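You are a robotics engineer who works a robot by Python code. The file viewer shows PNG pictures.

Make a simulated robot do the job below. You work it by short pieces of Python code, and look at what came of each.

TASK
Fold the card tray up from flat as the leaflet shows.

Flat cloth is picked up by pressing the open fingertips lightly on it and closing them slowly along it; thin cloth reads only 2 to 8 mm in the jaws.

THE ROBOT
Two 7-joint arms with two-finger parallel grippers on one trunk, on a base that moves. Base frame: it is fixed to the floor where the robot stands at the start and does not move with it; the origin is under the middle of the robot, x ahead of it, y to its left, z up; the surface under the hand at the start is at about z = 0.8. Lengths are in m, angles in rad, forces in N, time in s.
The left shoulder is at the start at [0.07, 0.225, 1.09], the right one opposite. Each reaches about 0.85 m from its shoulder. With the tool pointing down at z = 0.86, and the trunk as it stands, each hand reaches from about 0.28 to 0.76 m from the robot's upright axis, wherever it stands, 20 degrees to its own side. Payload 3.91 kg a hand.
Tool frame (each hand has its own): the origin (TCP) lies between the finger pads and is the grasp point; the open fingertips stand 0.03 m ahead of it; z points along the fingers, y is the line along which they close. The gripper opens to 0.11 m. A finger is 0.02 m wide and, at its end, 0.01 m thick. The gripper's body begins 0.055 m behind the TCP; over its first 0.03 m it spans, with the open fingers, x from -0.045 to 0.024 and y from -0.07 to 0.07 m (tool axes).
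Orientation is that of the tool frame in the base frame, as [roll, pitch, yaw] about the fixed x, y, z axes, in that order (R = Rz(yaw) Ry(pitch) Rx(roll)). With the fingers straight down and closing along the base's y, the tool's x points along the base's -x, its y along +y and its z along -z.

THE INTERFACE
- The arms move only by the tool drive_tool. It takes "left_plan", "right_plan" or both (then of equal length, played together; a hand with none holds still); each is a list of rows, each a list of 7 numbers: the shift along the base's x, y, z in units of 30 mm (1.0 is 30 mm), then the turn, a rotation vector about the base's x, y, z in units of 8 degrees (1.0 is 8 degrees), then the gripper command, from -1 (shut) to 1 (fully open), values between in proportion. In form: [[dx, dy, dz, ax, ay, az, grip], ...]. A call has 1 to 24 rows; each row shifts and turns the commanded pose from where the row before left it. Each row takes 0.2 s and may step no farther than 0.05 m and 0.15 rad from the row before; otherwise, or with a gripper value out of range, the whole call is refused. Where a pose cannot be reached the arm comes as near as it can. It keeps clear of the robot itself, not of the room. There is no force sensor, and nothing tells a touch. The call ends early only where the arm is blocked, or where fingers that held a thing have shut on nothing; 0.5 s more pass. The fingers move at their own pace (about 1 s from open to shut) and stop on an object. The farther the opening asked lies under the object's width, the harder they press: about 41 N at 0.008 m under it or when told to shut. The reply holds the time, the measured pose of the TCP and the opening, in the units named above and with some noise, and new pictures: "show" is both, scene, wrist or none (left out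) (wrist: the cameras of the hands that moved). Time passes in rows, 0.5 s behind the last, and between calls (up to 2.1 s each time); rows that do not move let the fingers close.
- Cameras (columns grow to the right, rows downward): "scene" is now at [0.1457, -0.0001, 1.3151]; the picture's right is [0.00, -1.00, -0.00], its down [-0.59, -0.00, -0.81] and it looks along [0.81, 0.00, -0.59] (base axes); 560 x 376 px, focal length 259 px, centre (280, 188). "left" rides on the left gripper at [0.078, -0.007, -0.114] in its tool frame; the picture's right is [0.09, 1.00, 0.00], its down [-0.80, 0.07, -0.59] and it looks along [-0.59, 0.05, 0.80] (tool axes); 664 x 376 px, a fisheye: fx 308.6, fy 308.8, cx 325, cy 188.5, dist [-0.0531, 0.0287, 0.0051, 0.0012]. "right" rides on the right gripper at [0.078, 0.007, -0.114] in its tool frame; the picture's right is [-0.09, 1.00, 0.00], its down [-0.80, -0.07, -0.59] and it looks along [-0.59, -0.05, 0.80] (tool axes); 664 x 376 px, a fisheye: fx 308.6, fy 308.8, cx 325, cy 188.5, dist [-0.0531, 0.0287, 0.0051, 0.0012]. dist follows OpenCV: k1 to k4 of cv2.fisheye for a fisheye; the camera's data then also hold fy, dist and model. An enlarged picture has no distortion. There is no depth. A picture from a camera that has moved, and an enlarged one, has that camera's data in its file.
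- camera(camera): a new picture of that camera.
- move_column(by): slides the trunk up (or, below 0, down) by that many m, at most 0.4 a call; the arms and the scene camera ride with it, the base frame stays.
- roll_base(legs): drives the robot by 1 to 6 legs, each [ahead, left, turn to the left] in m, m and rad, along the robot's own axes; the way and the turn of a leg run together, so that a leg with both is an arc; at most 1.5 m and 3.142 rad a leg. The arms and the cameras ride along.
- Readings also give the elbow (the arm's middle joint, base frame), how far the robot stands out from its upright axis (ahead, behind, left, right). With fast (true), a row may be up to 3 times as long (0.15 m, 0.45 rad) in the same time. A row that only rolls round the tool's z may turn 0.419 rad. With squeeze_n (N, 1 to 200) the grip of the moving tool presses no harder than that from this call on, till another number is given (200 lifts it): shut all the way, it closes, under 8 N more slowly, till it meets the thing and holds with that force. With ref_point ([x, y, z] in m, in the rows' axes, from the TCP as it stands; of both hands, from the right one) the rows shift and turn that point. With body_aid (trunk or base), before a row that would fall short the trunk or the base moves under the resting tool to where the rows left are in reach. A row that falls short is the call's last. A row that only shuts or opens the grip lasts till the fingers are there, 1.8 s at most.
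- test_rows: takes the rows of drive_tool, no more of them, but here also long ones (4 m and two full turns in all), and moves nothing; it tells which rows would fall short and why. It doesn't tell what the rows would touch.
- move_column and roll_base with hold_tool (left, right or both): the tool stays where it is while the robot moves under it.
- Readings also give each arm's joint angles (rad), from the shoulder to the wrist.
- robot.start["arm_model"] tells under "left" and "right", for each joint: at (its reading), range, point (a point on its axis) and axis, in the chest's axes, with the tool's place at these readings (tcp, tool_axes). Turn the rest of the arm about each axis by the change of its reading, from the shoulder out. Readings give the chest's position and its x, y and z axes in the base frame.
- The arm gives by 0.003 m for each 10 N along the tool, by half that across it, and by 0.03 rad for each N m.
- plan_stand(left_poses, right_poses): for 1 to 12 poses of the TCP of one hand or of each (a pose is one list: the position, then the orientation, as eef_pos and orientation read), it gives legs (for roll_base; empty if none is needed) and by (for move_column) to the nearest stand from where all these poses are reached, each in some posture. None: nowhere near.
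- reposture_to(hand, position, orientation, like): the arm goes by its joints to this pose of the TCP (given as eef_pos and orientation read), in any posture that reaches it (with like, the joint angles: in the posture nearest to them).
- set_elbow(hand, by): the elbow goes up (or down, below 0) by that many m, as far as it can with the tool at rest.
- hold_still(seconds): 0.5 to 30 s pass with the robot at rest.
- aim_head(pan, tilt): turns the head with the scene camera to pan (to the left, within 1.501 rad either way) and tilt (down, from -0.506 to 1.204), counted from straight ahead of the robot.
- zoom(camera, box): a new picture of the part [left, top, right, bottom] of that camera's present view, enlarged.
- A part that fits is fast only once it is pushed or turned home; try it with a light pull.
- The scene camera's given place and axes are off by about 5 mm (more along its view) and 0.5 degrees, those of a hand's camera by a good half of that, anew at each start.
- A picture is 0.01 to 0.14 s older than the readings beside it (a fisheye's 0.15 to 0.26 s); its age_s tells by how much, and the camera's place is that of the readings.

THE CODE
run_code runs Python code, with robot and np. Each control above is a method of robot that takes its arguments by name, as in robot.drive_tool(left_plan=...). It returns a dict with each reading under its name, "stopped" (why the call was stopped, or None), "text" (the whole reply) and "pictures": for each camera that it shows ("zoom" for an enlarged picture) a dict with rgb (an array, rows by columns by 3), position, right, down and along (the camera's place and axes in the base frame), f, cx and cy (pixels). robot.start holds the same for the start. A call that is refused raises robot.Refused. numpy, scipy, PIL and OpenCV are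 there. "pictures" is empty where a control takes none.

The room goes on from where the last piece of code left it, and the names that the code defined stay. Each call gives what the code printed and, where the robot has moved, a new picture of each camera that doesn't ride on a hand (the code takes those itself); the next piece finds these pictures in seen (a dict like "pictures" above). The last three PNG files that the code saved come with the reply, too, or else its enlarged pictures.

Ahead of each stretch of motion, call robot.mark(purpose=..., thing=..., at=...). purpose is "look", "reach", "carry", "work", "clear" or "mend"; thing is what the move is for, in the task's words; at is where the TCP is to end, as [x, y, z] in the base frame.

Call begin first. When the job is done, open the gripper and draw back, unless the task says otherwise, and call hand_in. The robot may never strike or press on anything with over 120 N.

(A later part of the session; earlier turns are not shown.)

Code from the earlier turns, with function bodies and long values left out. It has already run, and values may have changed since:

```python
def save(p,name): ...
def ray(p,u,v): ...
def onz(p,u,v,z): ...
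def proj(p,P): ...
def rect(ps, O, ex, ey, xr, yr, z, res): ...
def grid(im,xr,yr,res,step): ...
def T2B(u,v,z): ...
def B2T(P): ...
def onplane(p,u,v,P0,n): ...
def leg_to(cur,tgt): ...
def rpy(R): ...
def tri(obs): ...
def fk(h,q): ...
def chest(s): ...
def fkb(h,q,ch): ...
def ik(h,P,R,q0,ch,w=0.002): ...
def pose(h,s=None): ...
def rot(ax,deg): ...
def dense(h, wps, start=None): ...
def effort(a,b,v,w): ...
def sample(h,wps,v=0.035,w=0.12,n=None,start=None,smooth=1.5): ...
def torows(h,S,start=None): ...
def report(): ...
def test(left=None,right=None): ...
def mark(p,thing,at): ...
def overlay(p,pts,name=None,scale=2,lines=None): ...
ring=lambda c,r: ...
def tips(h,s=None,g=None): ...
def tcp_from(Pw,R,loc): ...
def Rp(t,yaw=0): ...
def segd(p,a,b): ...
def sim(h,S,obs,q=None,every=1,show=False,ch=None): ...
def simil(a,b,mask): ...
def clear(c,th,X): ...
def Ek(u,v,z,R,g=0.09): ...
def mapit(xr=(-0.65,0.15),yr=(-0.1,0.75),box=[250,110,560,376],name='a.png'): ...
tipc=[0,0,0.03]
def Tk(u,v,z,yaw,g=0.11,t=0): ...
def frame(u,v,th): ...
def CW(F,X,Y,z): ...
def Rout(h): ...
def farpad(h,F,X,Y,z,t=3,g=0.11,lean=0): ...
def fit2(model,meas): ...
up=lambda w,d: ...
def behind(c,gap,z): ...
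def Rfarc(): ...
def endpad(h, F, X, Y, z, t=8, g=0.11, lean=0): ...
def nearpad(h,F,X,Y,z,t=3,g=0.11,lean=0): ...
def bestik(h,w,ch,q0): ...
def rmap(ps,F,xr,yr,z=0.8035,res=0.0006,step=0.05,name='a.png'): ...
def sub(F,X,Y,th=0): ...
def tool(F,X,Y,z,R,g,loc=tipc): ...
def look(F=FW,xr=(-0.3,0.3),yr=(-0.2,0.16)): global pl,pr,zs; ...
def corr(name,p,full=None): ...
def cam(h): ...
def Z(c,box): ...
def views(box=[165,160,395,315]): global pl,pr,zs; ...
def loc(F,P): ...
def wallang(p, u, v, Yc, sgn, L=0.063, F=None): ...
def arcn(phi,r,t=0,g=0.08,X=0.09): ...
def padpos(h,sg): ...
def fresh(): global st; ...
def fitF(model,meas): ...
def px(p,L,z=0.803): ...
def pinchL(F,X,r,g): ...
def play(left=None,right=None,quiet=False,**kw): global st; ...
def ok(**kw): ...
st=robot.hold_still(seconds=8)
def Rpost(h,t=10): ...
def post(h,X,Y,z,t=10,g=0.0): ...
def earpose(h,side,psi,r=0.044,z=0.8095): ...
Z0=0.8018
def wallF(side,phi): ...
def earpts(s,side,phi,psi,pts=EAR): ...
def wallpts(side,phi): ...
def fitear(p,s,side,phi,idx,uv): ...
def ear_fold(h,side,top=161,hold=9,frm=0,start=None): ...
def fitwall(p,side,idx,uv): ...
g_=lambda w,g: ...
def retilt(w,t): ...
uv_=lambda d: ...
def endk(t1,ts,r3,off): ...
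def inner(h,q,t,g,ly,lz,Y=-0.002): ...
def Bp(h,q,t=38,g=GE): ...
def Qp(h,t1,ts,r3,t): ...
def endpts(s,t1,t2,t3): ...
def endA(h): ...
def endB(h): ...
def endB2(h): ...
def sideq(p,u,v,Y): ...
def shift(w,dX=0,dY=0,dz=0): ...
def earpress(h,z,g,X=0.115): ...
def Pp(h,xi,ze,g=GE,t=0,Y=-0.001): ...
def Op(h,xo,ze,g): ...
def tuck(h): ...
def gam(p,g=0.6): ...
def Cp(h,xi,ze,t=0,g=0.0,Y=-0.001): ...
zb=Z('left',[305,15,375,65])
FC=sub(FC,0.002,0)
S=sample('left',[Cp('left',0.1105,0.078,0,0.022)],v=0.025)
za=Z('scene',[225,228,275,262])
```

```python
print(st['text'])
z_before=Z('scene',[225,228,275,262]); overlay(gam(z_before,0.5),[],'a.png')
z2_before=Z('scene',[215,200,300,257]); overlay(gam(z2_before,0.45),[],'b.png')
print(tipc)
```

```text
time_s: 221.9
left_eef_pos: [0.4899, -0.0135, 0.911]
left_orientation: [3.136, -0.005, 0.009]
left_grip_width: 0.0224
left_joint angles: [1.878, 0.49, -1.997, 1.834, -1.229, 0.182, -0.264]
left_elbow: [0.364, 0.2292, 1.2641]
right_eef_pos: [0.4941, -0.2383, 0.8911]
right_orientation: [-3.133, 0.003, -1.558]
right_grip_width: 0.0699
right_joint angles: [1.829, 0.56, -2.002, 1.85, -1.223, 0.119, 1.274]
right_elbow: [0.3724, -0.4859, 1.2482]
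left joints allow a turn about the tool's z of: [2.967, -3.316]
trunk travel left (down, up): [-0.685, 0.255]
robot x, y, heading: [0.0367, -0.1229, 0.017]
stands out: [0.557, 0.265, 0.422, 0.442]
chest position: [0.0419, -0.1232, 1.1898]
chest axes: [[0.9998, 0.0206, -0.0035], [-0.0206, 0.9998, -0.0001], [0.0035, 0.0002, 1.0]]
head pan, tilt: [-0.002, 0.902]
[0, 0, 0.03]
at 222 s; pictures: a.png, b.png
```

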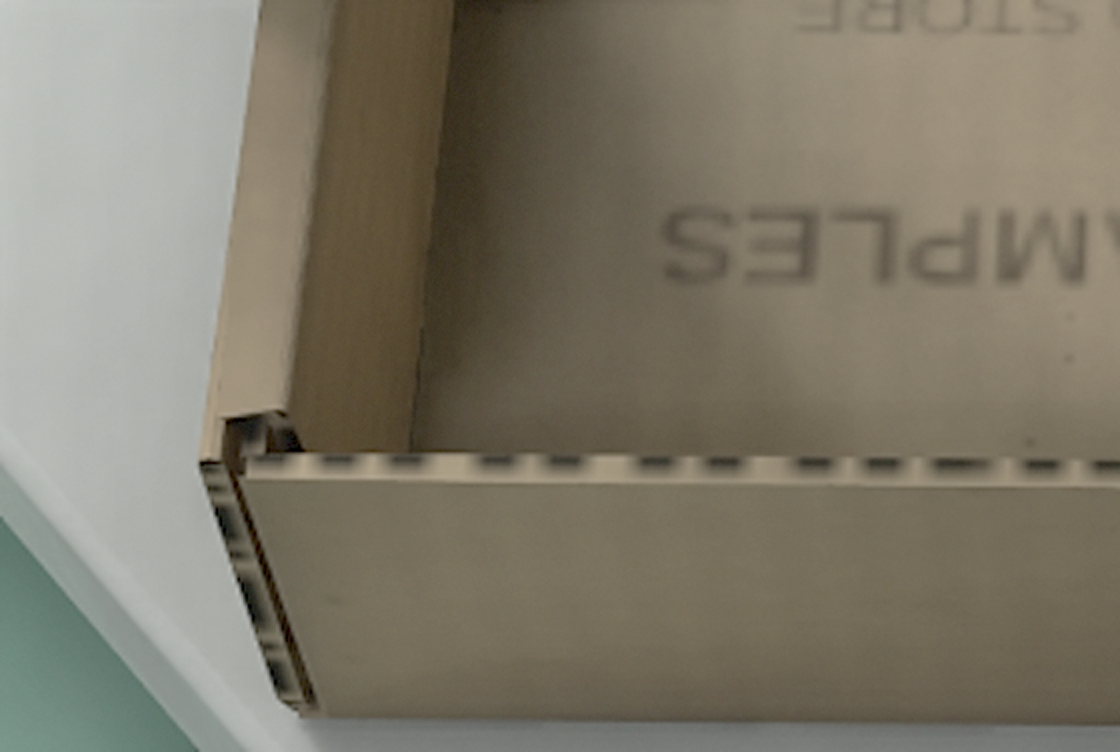

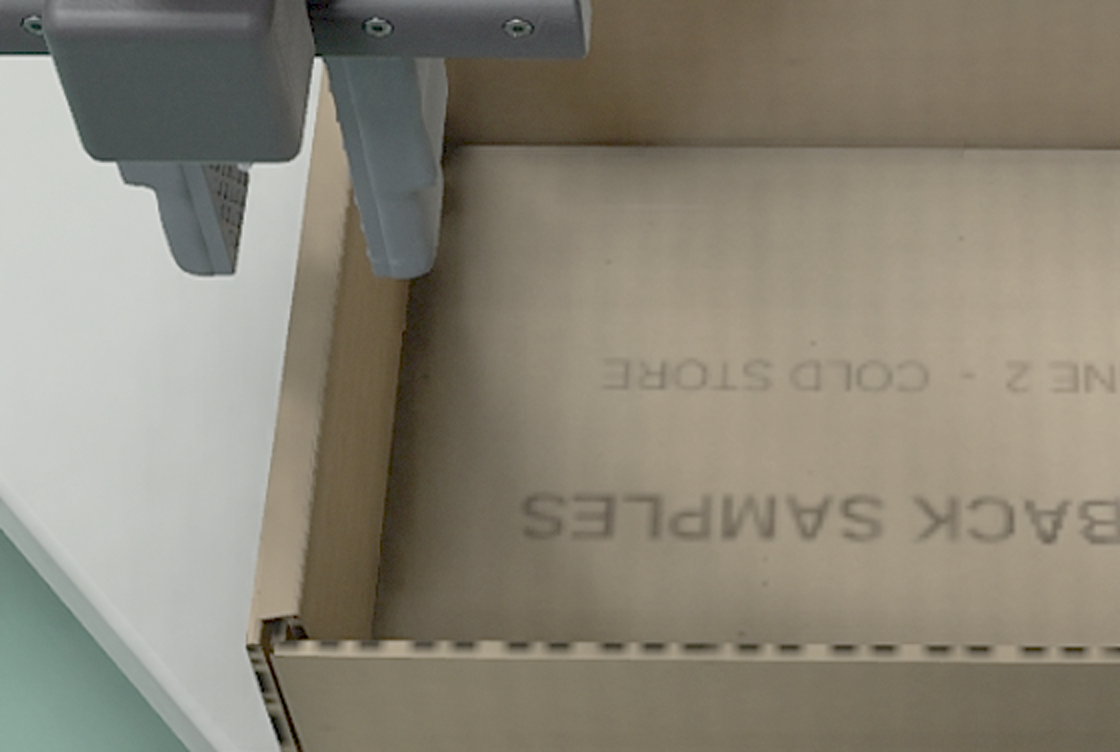

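```python
h='left'
w1=Cp(h,0.1105,0.074,0,0.0); w2=Cp(h,0.1105,0.0586,0,0.0)
mark('work','top of the left inner wall',w2[0])
S=sample(h,[w1],n=3)
for s_ in S: s_[2]=0.0
S+=sample(h,[w2],v=0.004,start=w1)
r=play(left=S)
print(r['text'][:300])
print('tip zeta',padpos('left',1), pose('left')[0][2]-0.03-Z0)
z1=Z('scene',[225,228,275,262]); overlay(gam(z1,0.5),[],'a.png')
z2=Z('scene',[215,200,300,257]); overlay(gam(z2,0.45),[],'b.png')
pl=cam('left'); overlay(pl,[],'c.png')
```

```text
left pos [ 0.4903 -0.0132  0.8975] err mm [0.5 0.3 7.1] rot err deg [-0.32 -0.17 -0.1 ] grip 0.0001 q [1.848, 0.483, -2.009, 1.817, -1.211, 0.161, -0.274]
right pos [ 0.494  -0.2383  0.8911] err mm [1.2 2.4 3.1] rot err deg [ 0.18 -0.49  0.23] grip 0.0699 q [1.826, 0.559, -2.004, 1.845, -1.223, 0.12, 1.272]
time_s: 224.5
left_eef_pos: [0.4903, -0.0132, 0.8975]
left_orientation: [3.136, -0.003, 0.007]
left_grip_width: 0.0001
left_joint angles: [1.848, 0.483, -2.009, 1.817, -1.211, 0.161, -0.274]
left_elbow: [0.3646, 0.2318, 1.2563]
right_eef_pos: [0.494, -0.2383, 0.8911]
right_orientation: [-3.133, 0.00
tip zeta [-1.106e-01 -4.000e-04  8.675e-01] 0.06569999999999998
at 225 s; pictures: scene, a.png, b.png, c.png
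```

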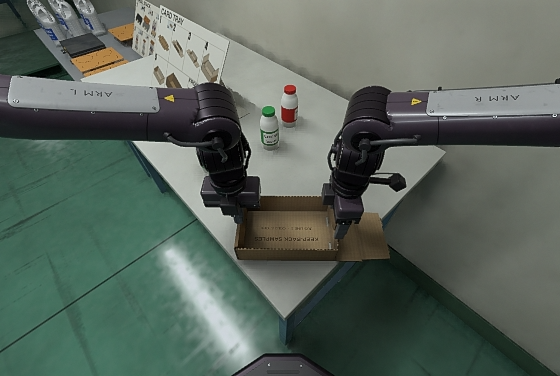

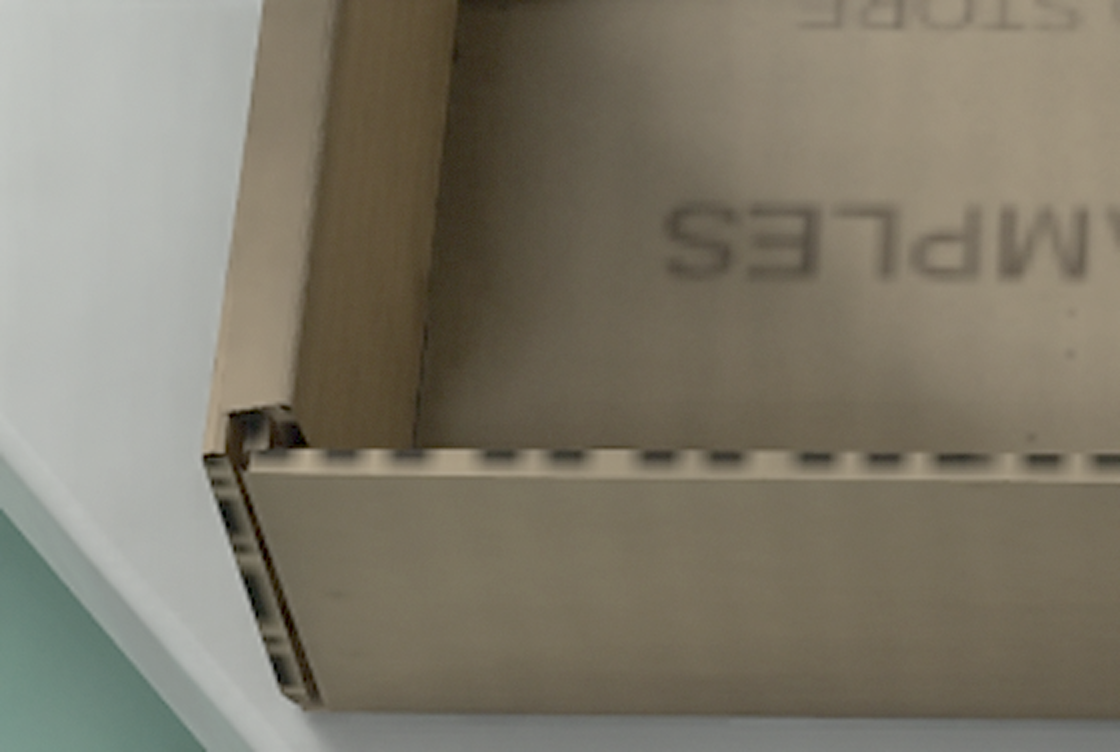

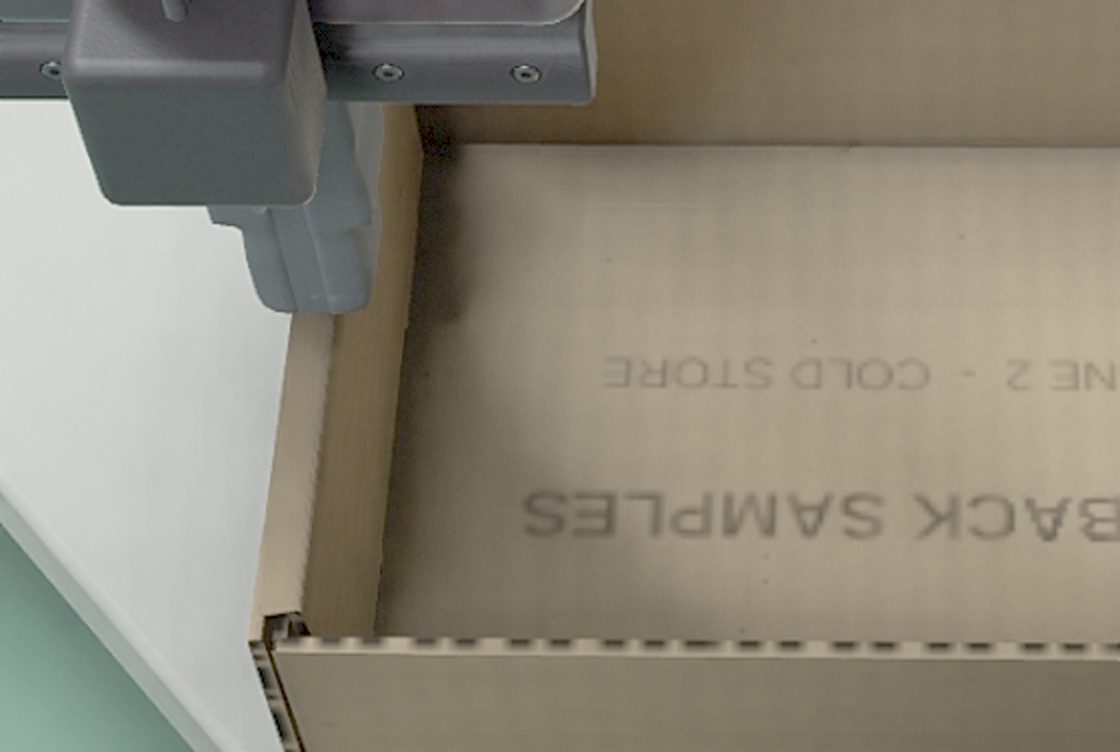

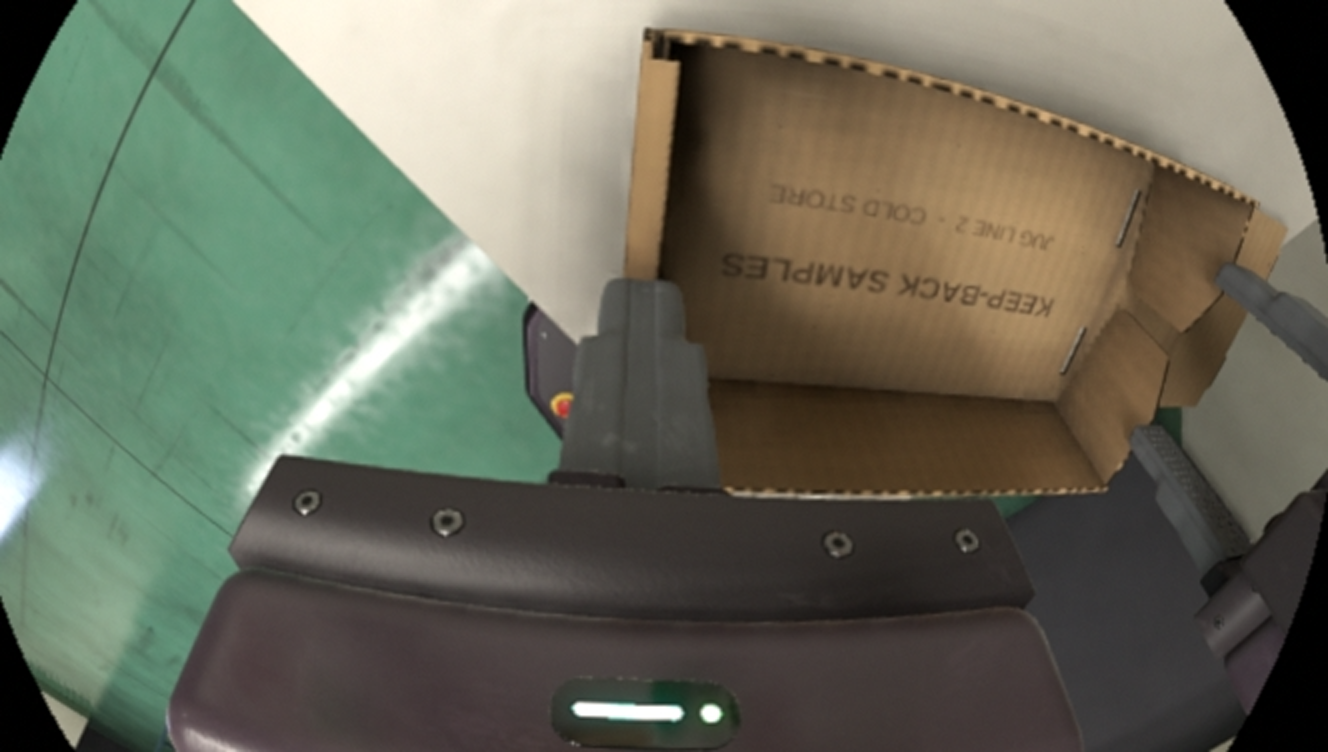

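```python
def ZA(c,box,n=4):
    ps=[Z(c,box) for _ in range(n)]
    p=dict(ps[-1]); p['rgb']=np.mean([q['rgb'].astype(float) for q in ps],0)
    return p
def stretch(p,lo=1,hi=99,g=0.7):
    a=p['rgb'].astype(float); l,h_=np.percentile(a,lo),np.percentile(a,hi)
    q=dict(p); q['rgb']=(np.clip((a-l)/(h_-l),0,1)**g*255).astype(np.uint8); return q
za=ZA('scene',[232,238,256,254],3); overlay(stretch(za,0.5,85),[],'a.png')
zb=ZA('scene',[232,208,262,228],3); overlay(stretch(zb,0.5,90),[],'b.png')
print(za['position'],za['f'])
```

```text
[ 0.1759 -0.1144  1.3918] 4150.2
at 225 s; pictures: a.png, b.png
```

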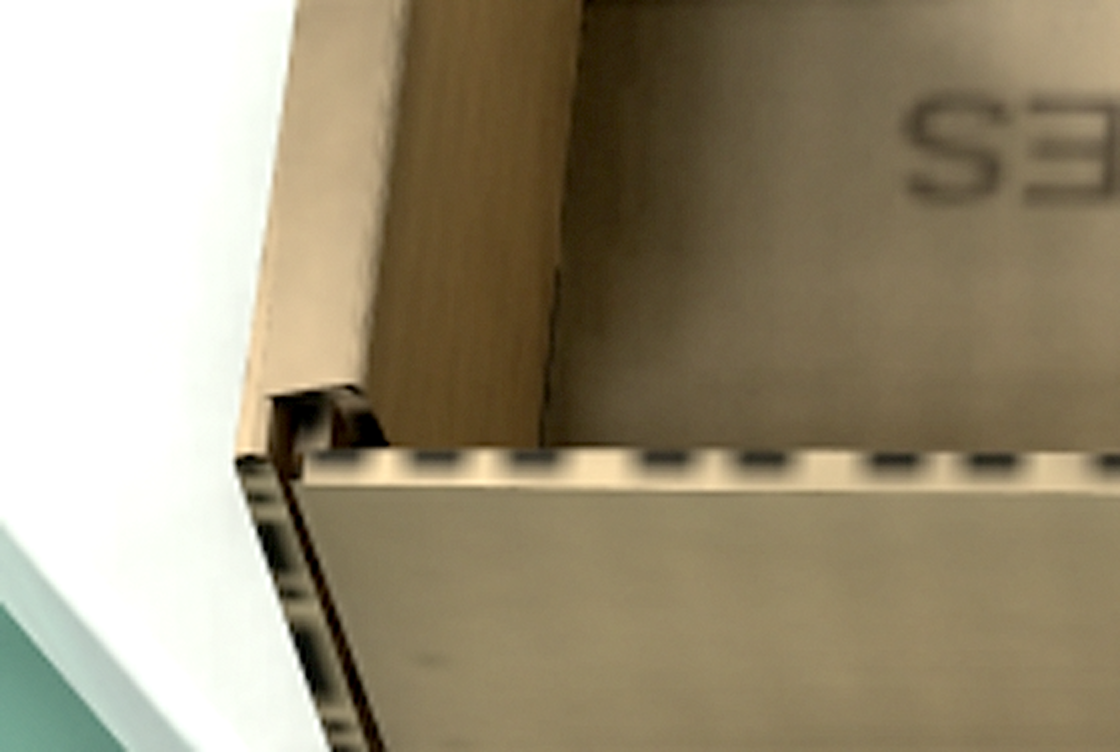

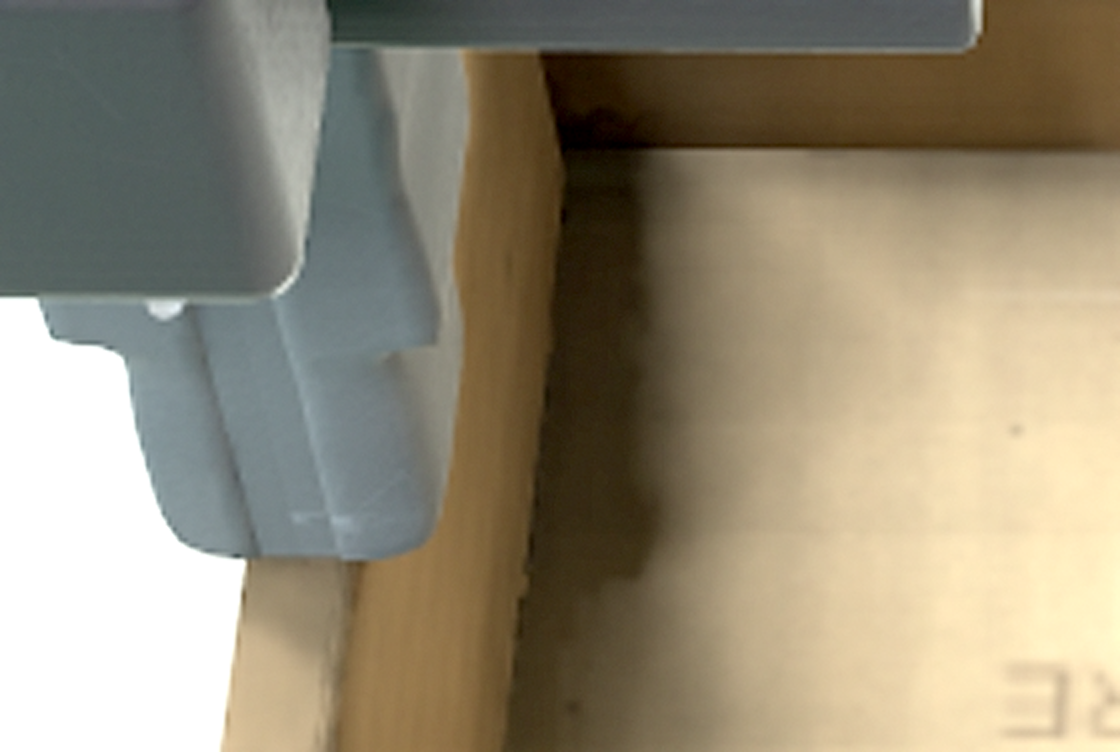

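```python
za=ZA('scene',[305,212,362,250],3); overlay(stretch(za,0.5,99),[],'a.png')
zb=ZA('scene',[335,208,415,262],3); overlay(stretch(zb,0.5,99),[],'b.png')
zc=ZA('left',[500,85,620,195],3); overlay(stretch(zc,0.5,99.5),[],'c.png')
```

```text
at 225 s; pictures: a.png, b.png, c.png
```

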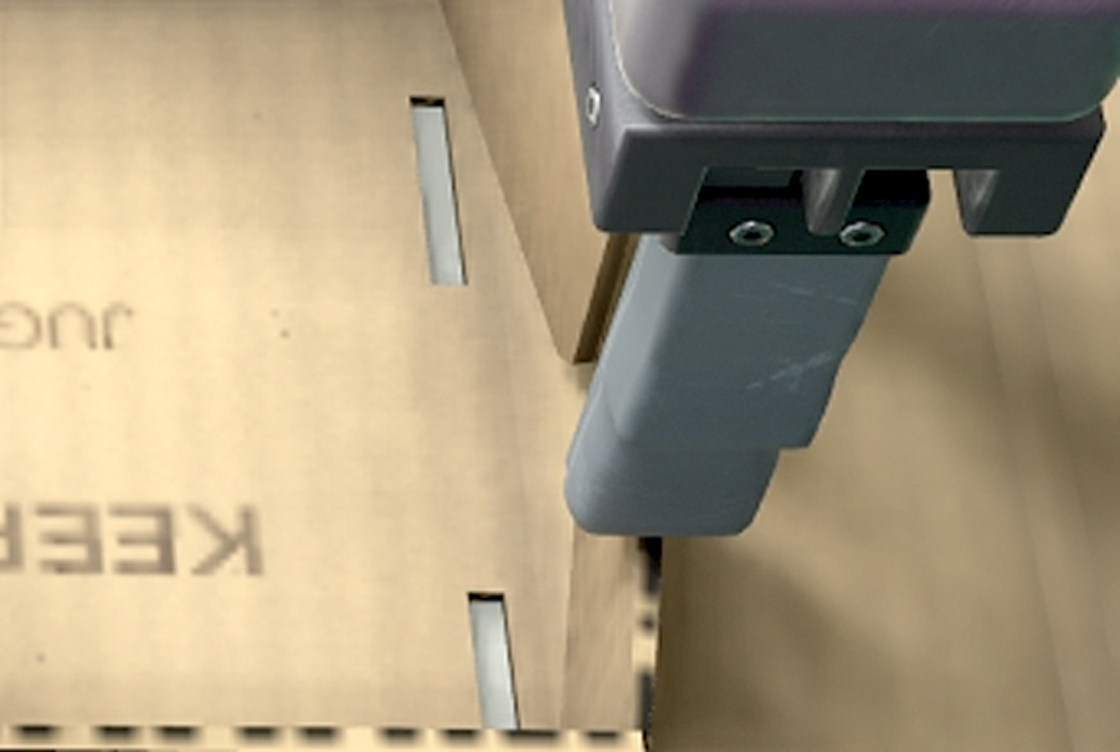

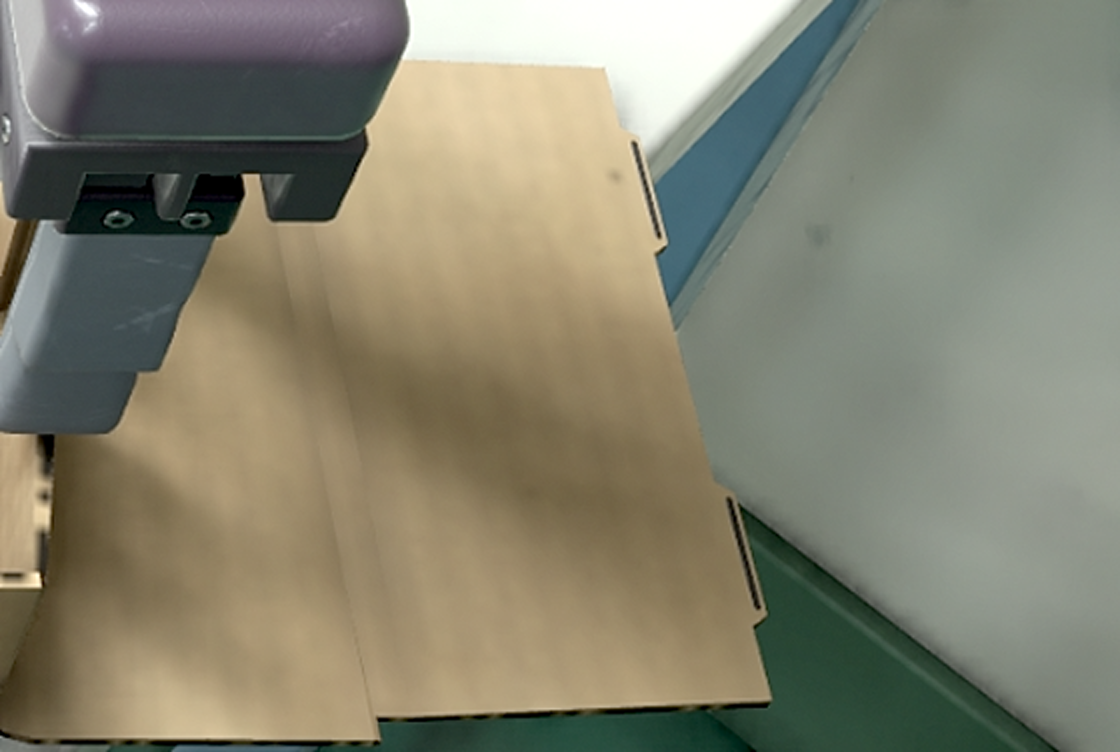

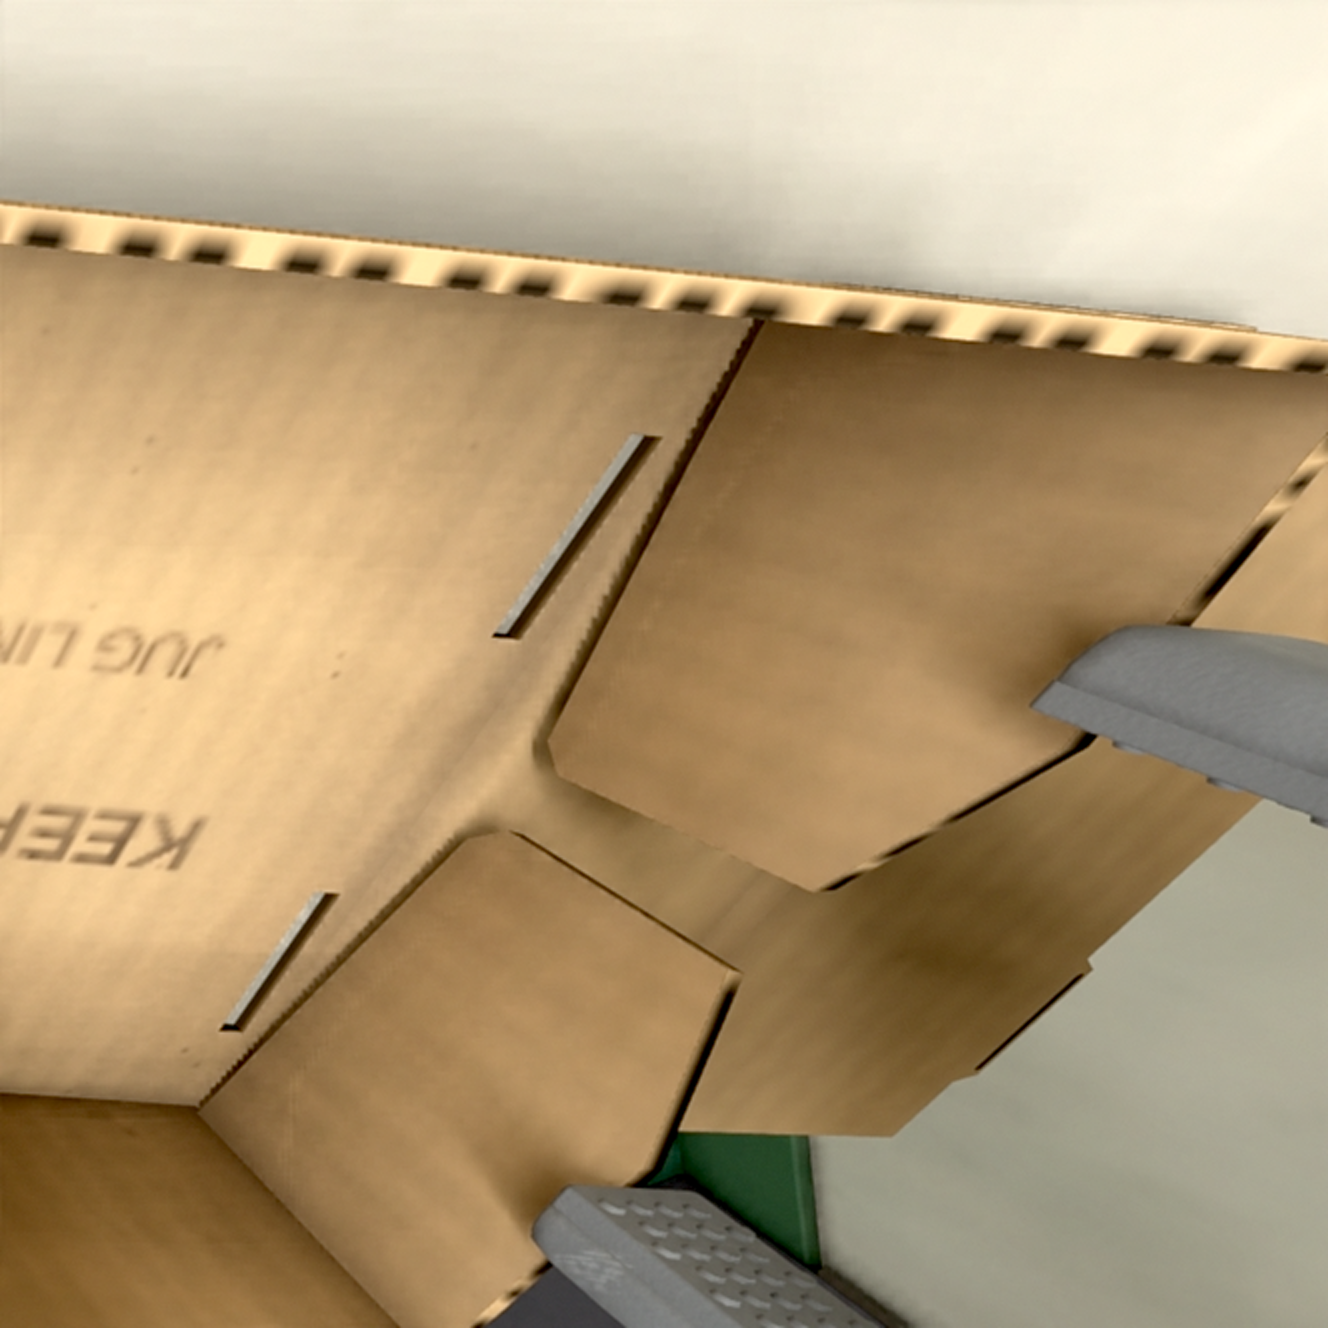

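```python
zl=ZA('scene',[228,235,273,265],4); overlay(stretch(zl,0.5,90),[],'a.png')
zr=ZA('scene',[310,235,355,265],4); overlay(stretch(zr,0.5,99),[],'b.png')
zt=ZA('scene',[352,235,397,265],4); overlay(stretch(zt,0.5,99.9),[],'c.png')
```

```text
at 225 s; pictures: a.png, b.png, c.png
```

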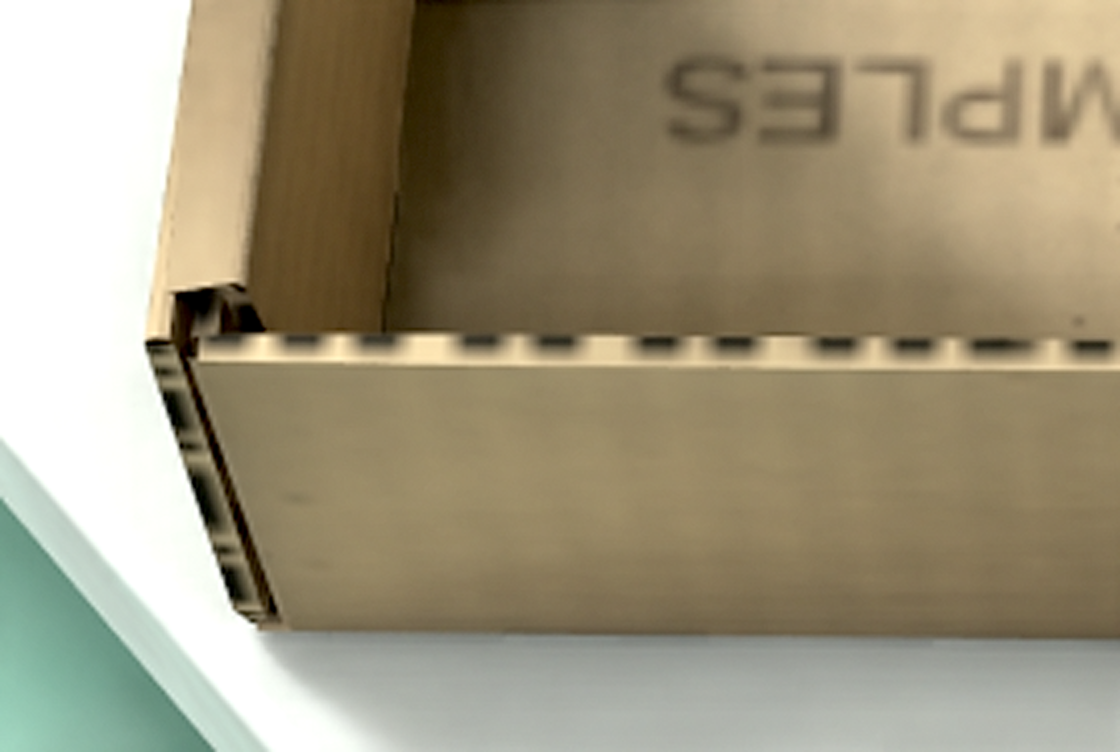

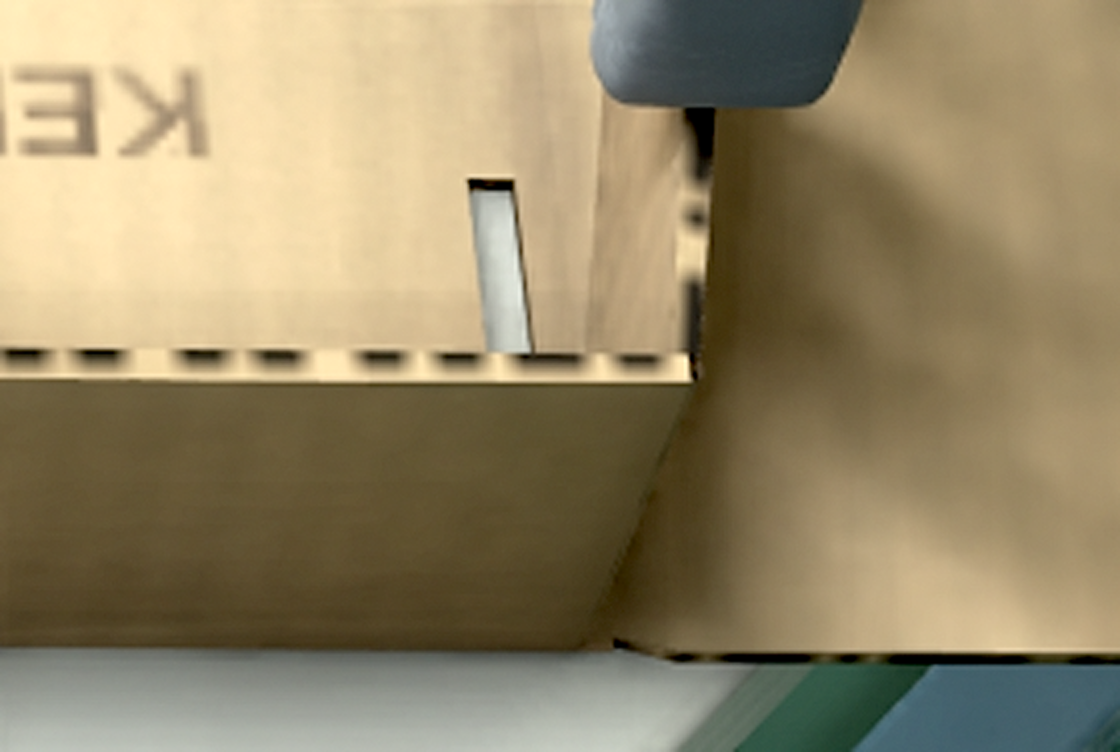

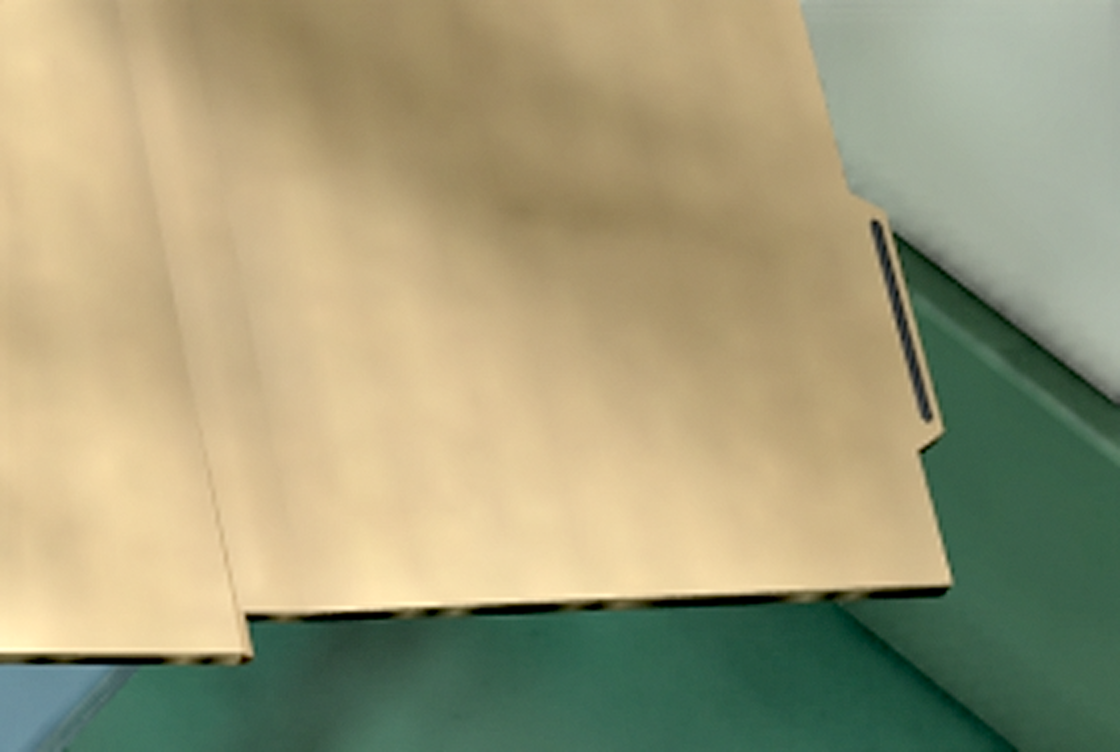

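```python
def L_(p,pts,z): return np.array([loc(FC,q) for q in px(p,pts,z)])*1000
print('near wall top L,R', L_(zl,[(197,360)],0.8648).round(1), L_(zr,[(692,382)],0.8648).round(1))
print('slot R', L_(zr,[(468,179),(513,179),(486,350),(533,350)],0.8032).round(1))
print('left dark line', L_(zl,[(398,192),(391,260),(383,330)],0.8035).round(1))
print('left foot mid', L_(zl,[(414,10),(406,100),(400,175)],0.8035).round(1))
print('left spine', L_(zl,[(174,291),(236,284),(246,288),(147,341),(171,341)],0.866).round(1))
print('left outer wall bottom', L_(zl,[(236,610),(259,628),(281,628)],0.802).round(1))
print('right bottom', L_(zr,[(580,648),(613,645)],0.802).round(1))
print('tab', L_(zt,[(850,191),(887,213),(944,431),(920,451),(877,222),(926,418),(951,583),(244,612),(250,654)],0.808).round(1))
```

```text
near wall top L,R [[-110.9  -72.   864.8]] [[110.9 -71.7 864.8]]
slot R [[105.7 -21.7 803.2]
 [110.2 -21.7 803.2]
 [105.5 -40.  803.2]
 [110.2 -40.  803.2]]
left dark line [[-104.5  -25.5  803.5]
 [-104.5  -32.8  803.5]
 [-104.5  -40.3  803.5]]
left foot mid [[-104.8   -5.3  803.5]
 [-104.7  -15.4  803.5]
 [-104.5  -23.6  803.5]]
left spine [[-113.5  -66.1  866. ]
 [-108.1  -65.3  866. ]
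 [-107.2  -65.7  866. ]
 [-115.3  -70.8  866. ]
 [-113.2  -70.8  866. ]]
left outer wall bottom [[-116.   -68.5  802. ]
 [-113.6  -70.3  802. ]
 [-111.5  -70.2  802. ]]
right bottom [[111.5 -69.9 802. ]
 [114.6 -69.6 802. ]]
tab [[245.6 -24.  808. ]
 [248.6 -26.3 808. ]
 [248.5 -49.2 808. ]
 [245.7 -51.3 808. ]
 [247.4 -27.3 808. ]
 [247.1 -47.9 808. ]
 [245.3 -64.6 808. ]
 [177.7 -68.2 808. ]
 [177.5 -72.3 808. ]]
at 225 s; pictures: none, as the robot has not moved
```

```python
h='left'
w0=Cp(h,0.1105,0.071,0,0.0)
w1=Cp(h,0.1105,0.071,-1,0.024); w2=Cp(h,0.1105,0.05,-2,0.024); w3=Cp(h,0.1112,0.014,-3,0.024); w4=Cp(h,0.1118,0.014,-3,0.0)
mark('mend','left inner wall, out against the ears',w4[0])
S=sample(h,[w0],n=2,smooth=0.5)+[w1]*4+sample(h,[w2,w3],v=0.012,start=w1)
print(ok(left=S))
play(left=S)
r=play(left=[w4]*6,squeeze_n=20)
print('pads',padpos(h,1),padpos(h,-1))
def lookL():
    global zl,z2,pl
    zl=ZA('scene',[228,235,273,265],3); overlay(stretch(zl,0.5,90),[],'a.png')
    z2=Z('scene',[205,190,355,290]); overlay(gam(z2,0.6),[],'b.png')
    pl=cam('left'); overlay(pl,[],'c.png')
lookL()
```

```text
every row is in reach
True
left pos [ 0.4898 -0.0136  0.8465] err mm [-0.   0.8  0.7] rot err deg [-0.39  0.11 -0.1 ] grip 0.0239 q [1.749, 0.41, -2.059, 1.742, -1.178, 0.079, -0.278]
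right pos [ 0.494  -0.2384  0.8911] err mm [1.2 2.3 3.1] rot err deg [ 0.18 -0.43  0.23] grip 0.0698 q [1.829, 0.56, -2.002, 1.85, -1.225, 0.12, 1.274]
left pos [ 0.4898 -0.0123  0.8486] err mm [-0.   1.5  2.8] rot err deg [-1.36  0.1   0.07] grip 0.0089 q [1.751, 0.428, -2.056, 1.749, -1.169, 0.082, -0.284]
right pos [ 0.4927 -0.24    0.8918] err mm [-0.1  0.7  3.8] rot err deg [ 0.06 -0.43  0.17] grip 0.0698 q [1.829, 0.56, -2.004, 1.85, -1.225, 0.12, 1.274]
pads [-0.1081 -0.0011  0.8185] [-0.117  -0.0011  0.8187]
at 230 s; pictures: scene, a.png, b.png, c.png
```

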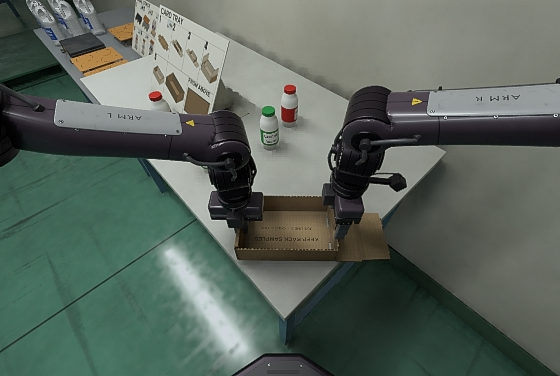

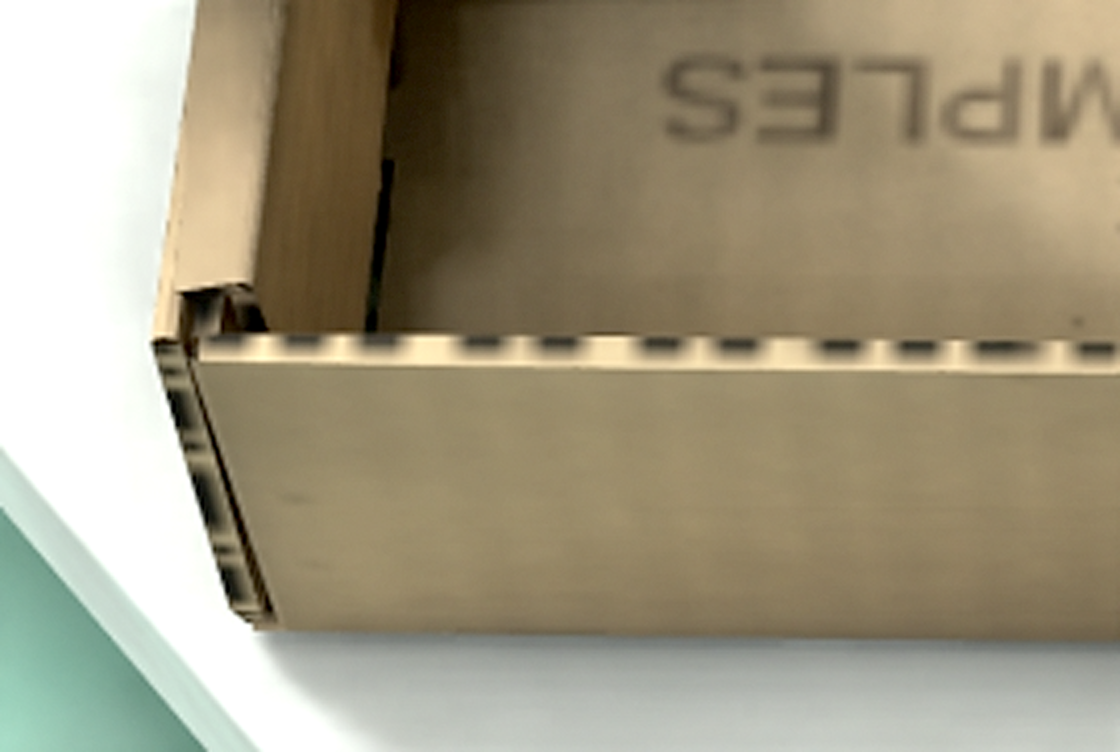

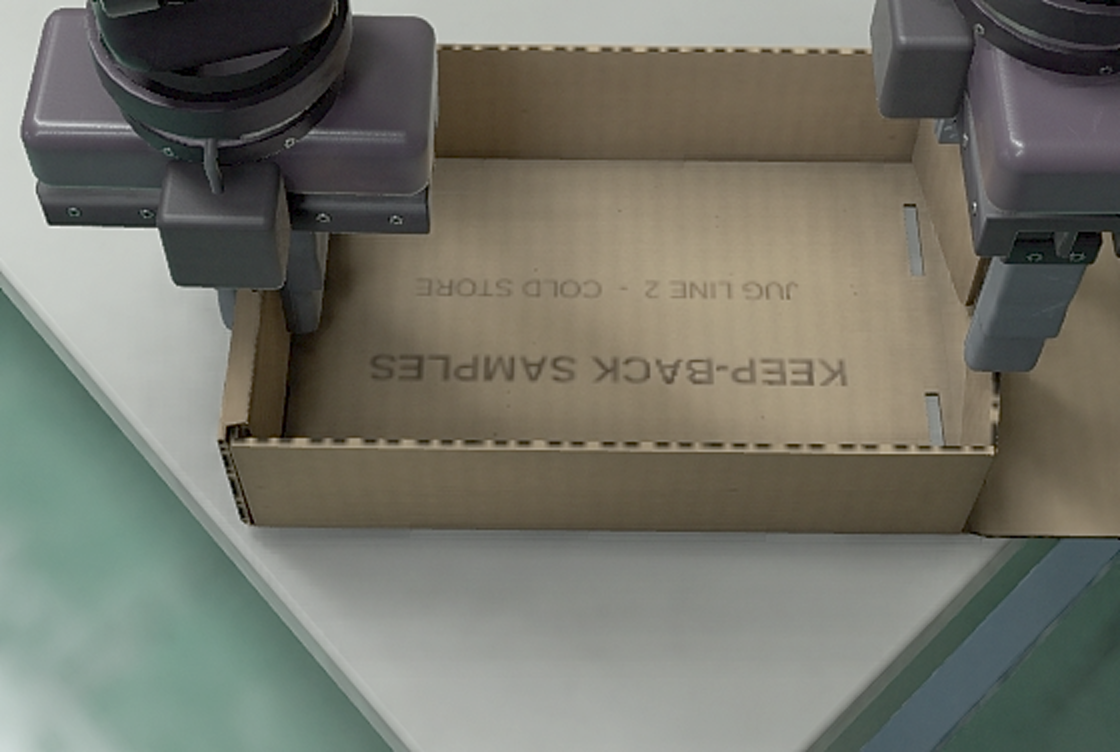

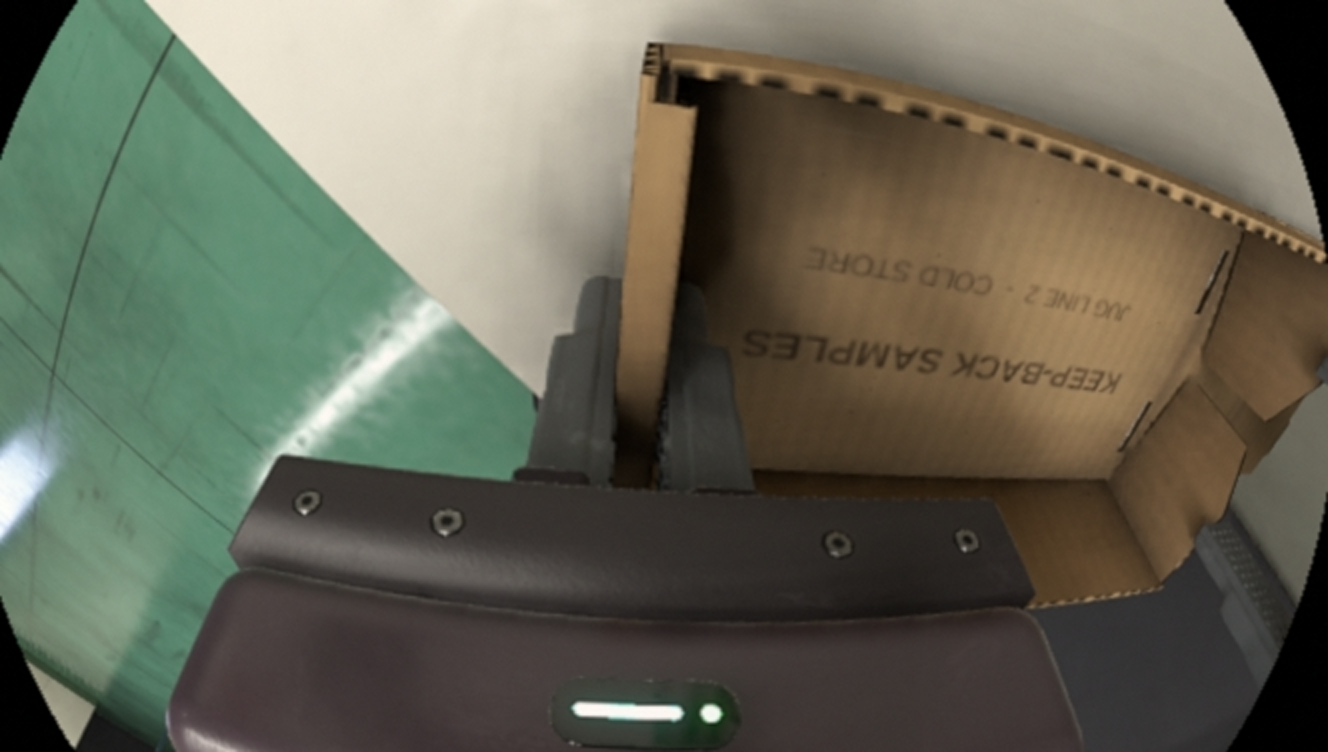

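```python
w5=Cp(h,0.1118,0.0045,-3,0.0)
mark('work','left inner wall, tabs down into the slots',w5[0])
r=play(left=sample(h,[w5],v=0.003))
print('pads',padpos(h,1),padpos(h,-1))
lookL()
```

```text
left pos [ 0.4906 -0.0126  0.8458] err mm [0.8 1.2 9.5] rot err deg [-1.53  0.04 -0.04] grip 0.0093 q [1.752, 0.421, -2.072, 1.74, -1.15, 0.087, -0.288]
right pos [ 0.4926 -0.2396  0.8919] err mm [-0.2  1.1  3.9] rot err deg [ 0.06 -0.49  0.17] grip 0.07 q [1.826, 0.557, -2.005, 1.841, -1.223, 0.12, 1.271]
pads [-1.075e-01 -3.000e-04  8.157e-01] [-1.168e-01 -2.000e-04  8.159e-01]
at 231 s; pictures: scene, a.png, b.png, c.png
```

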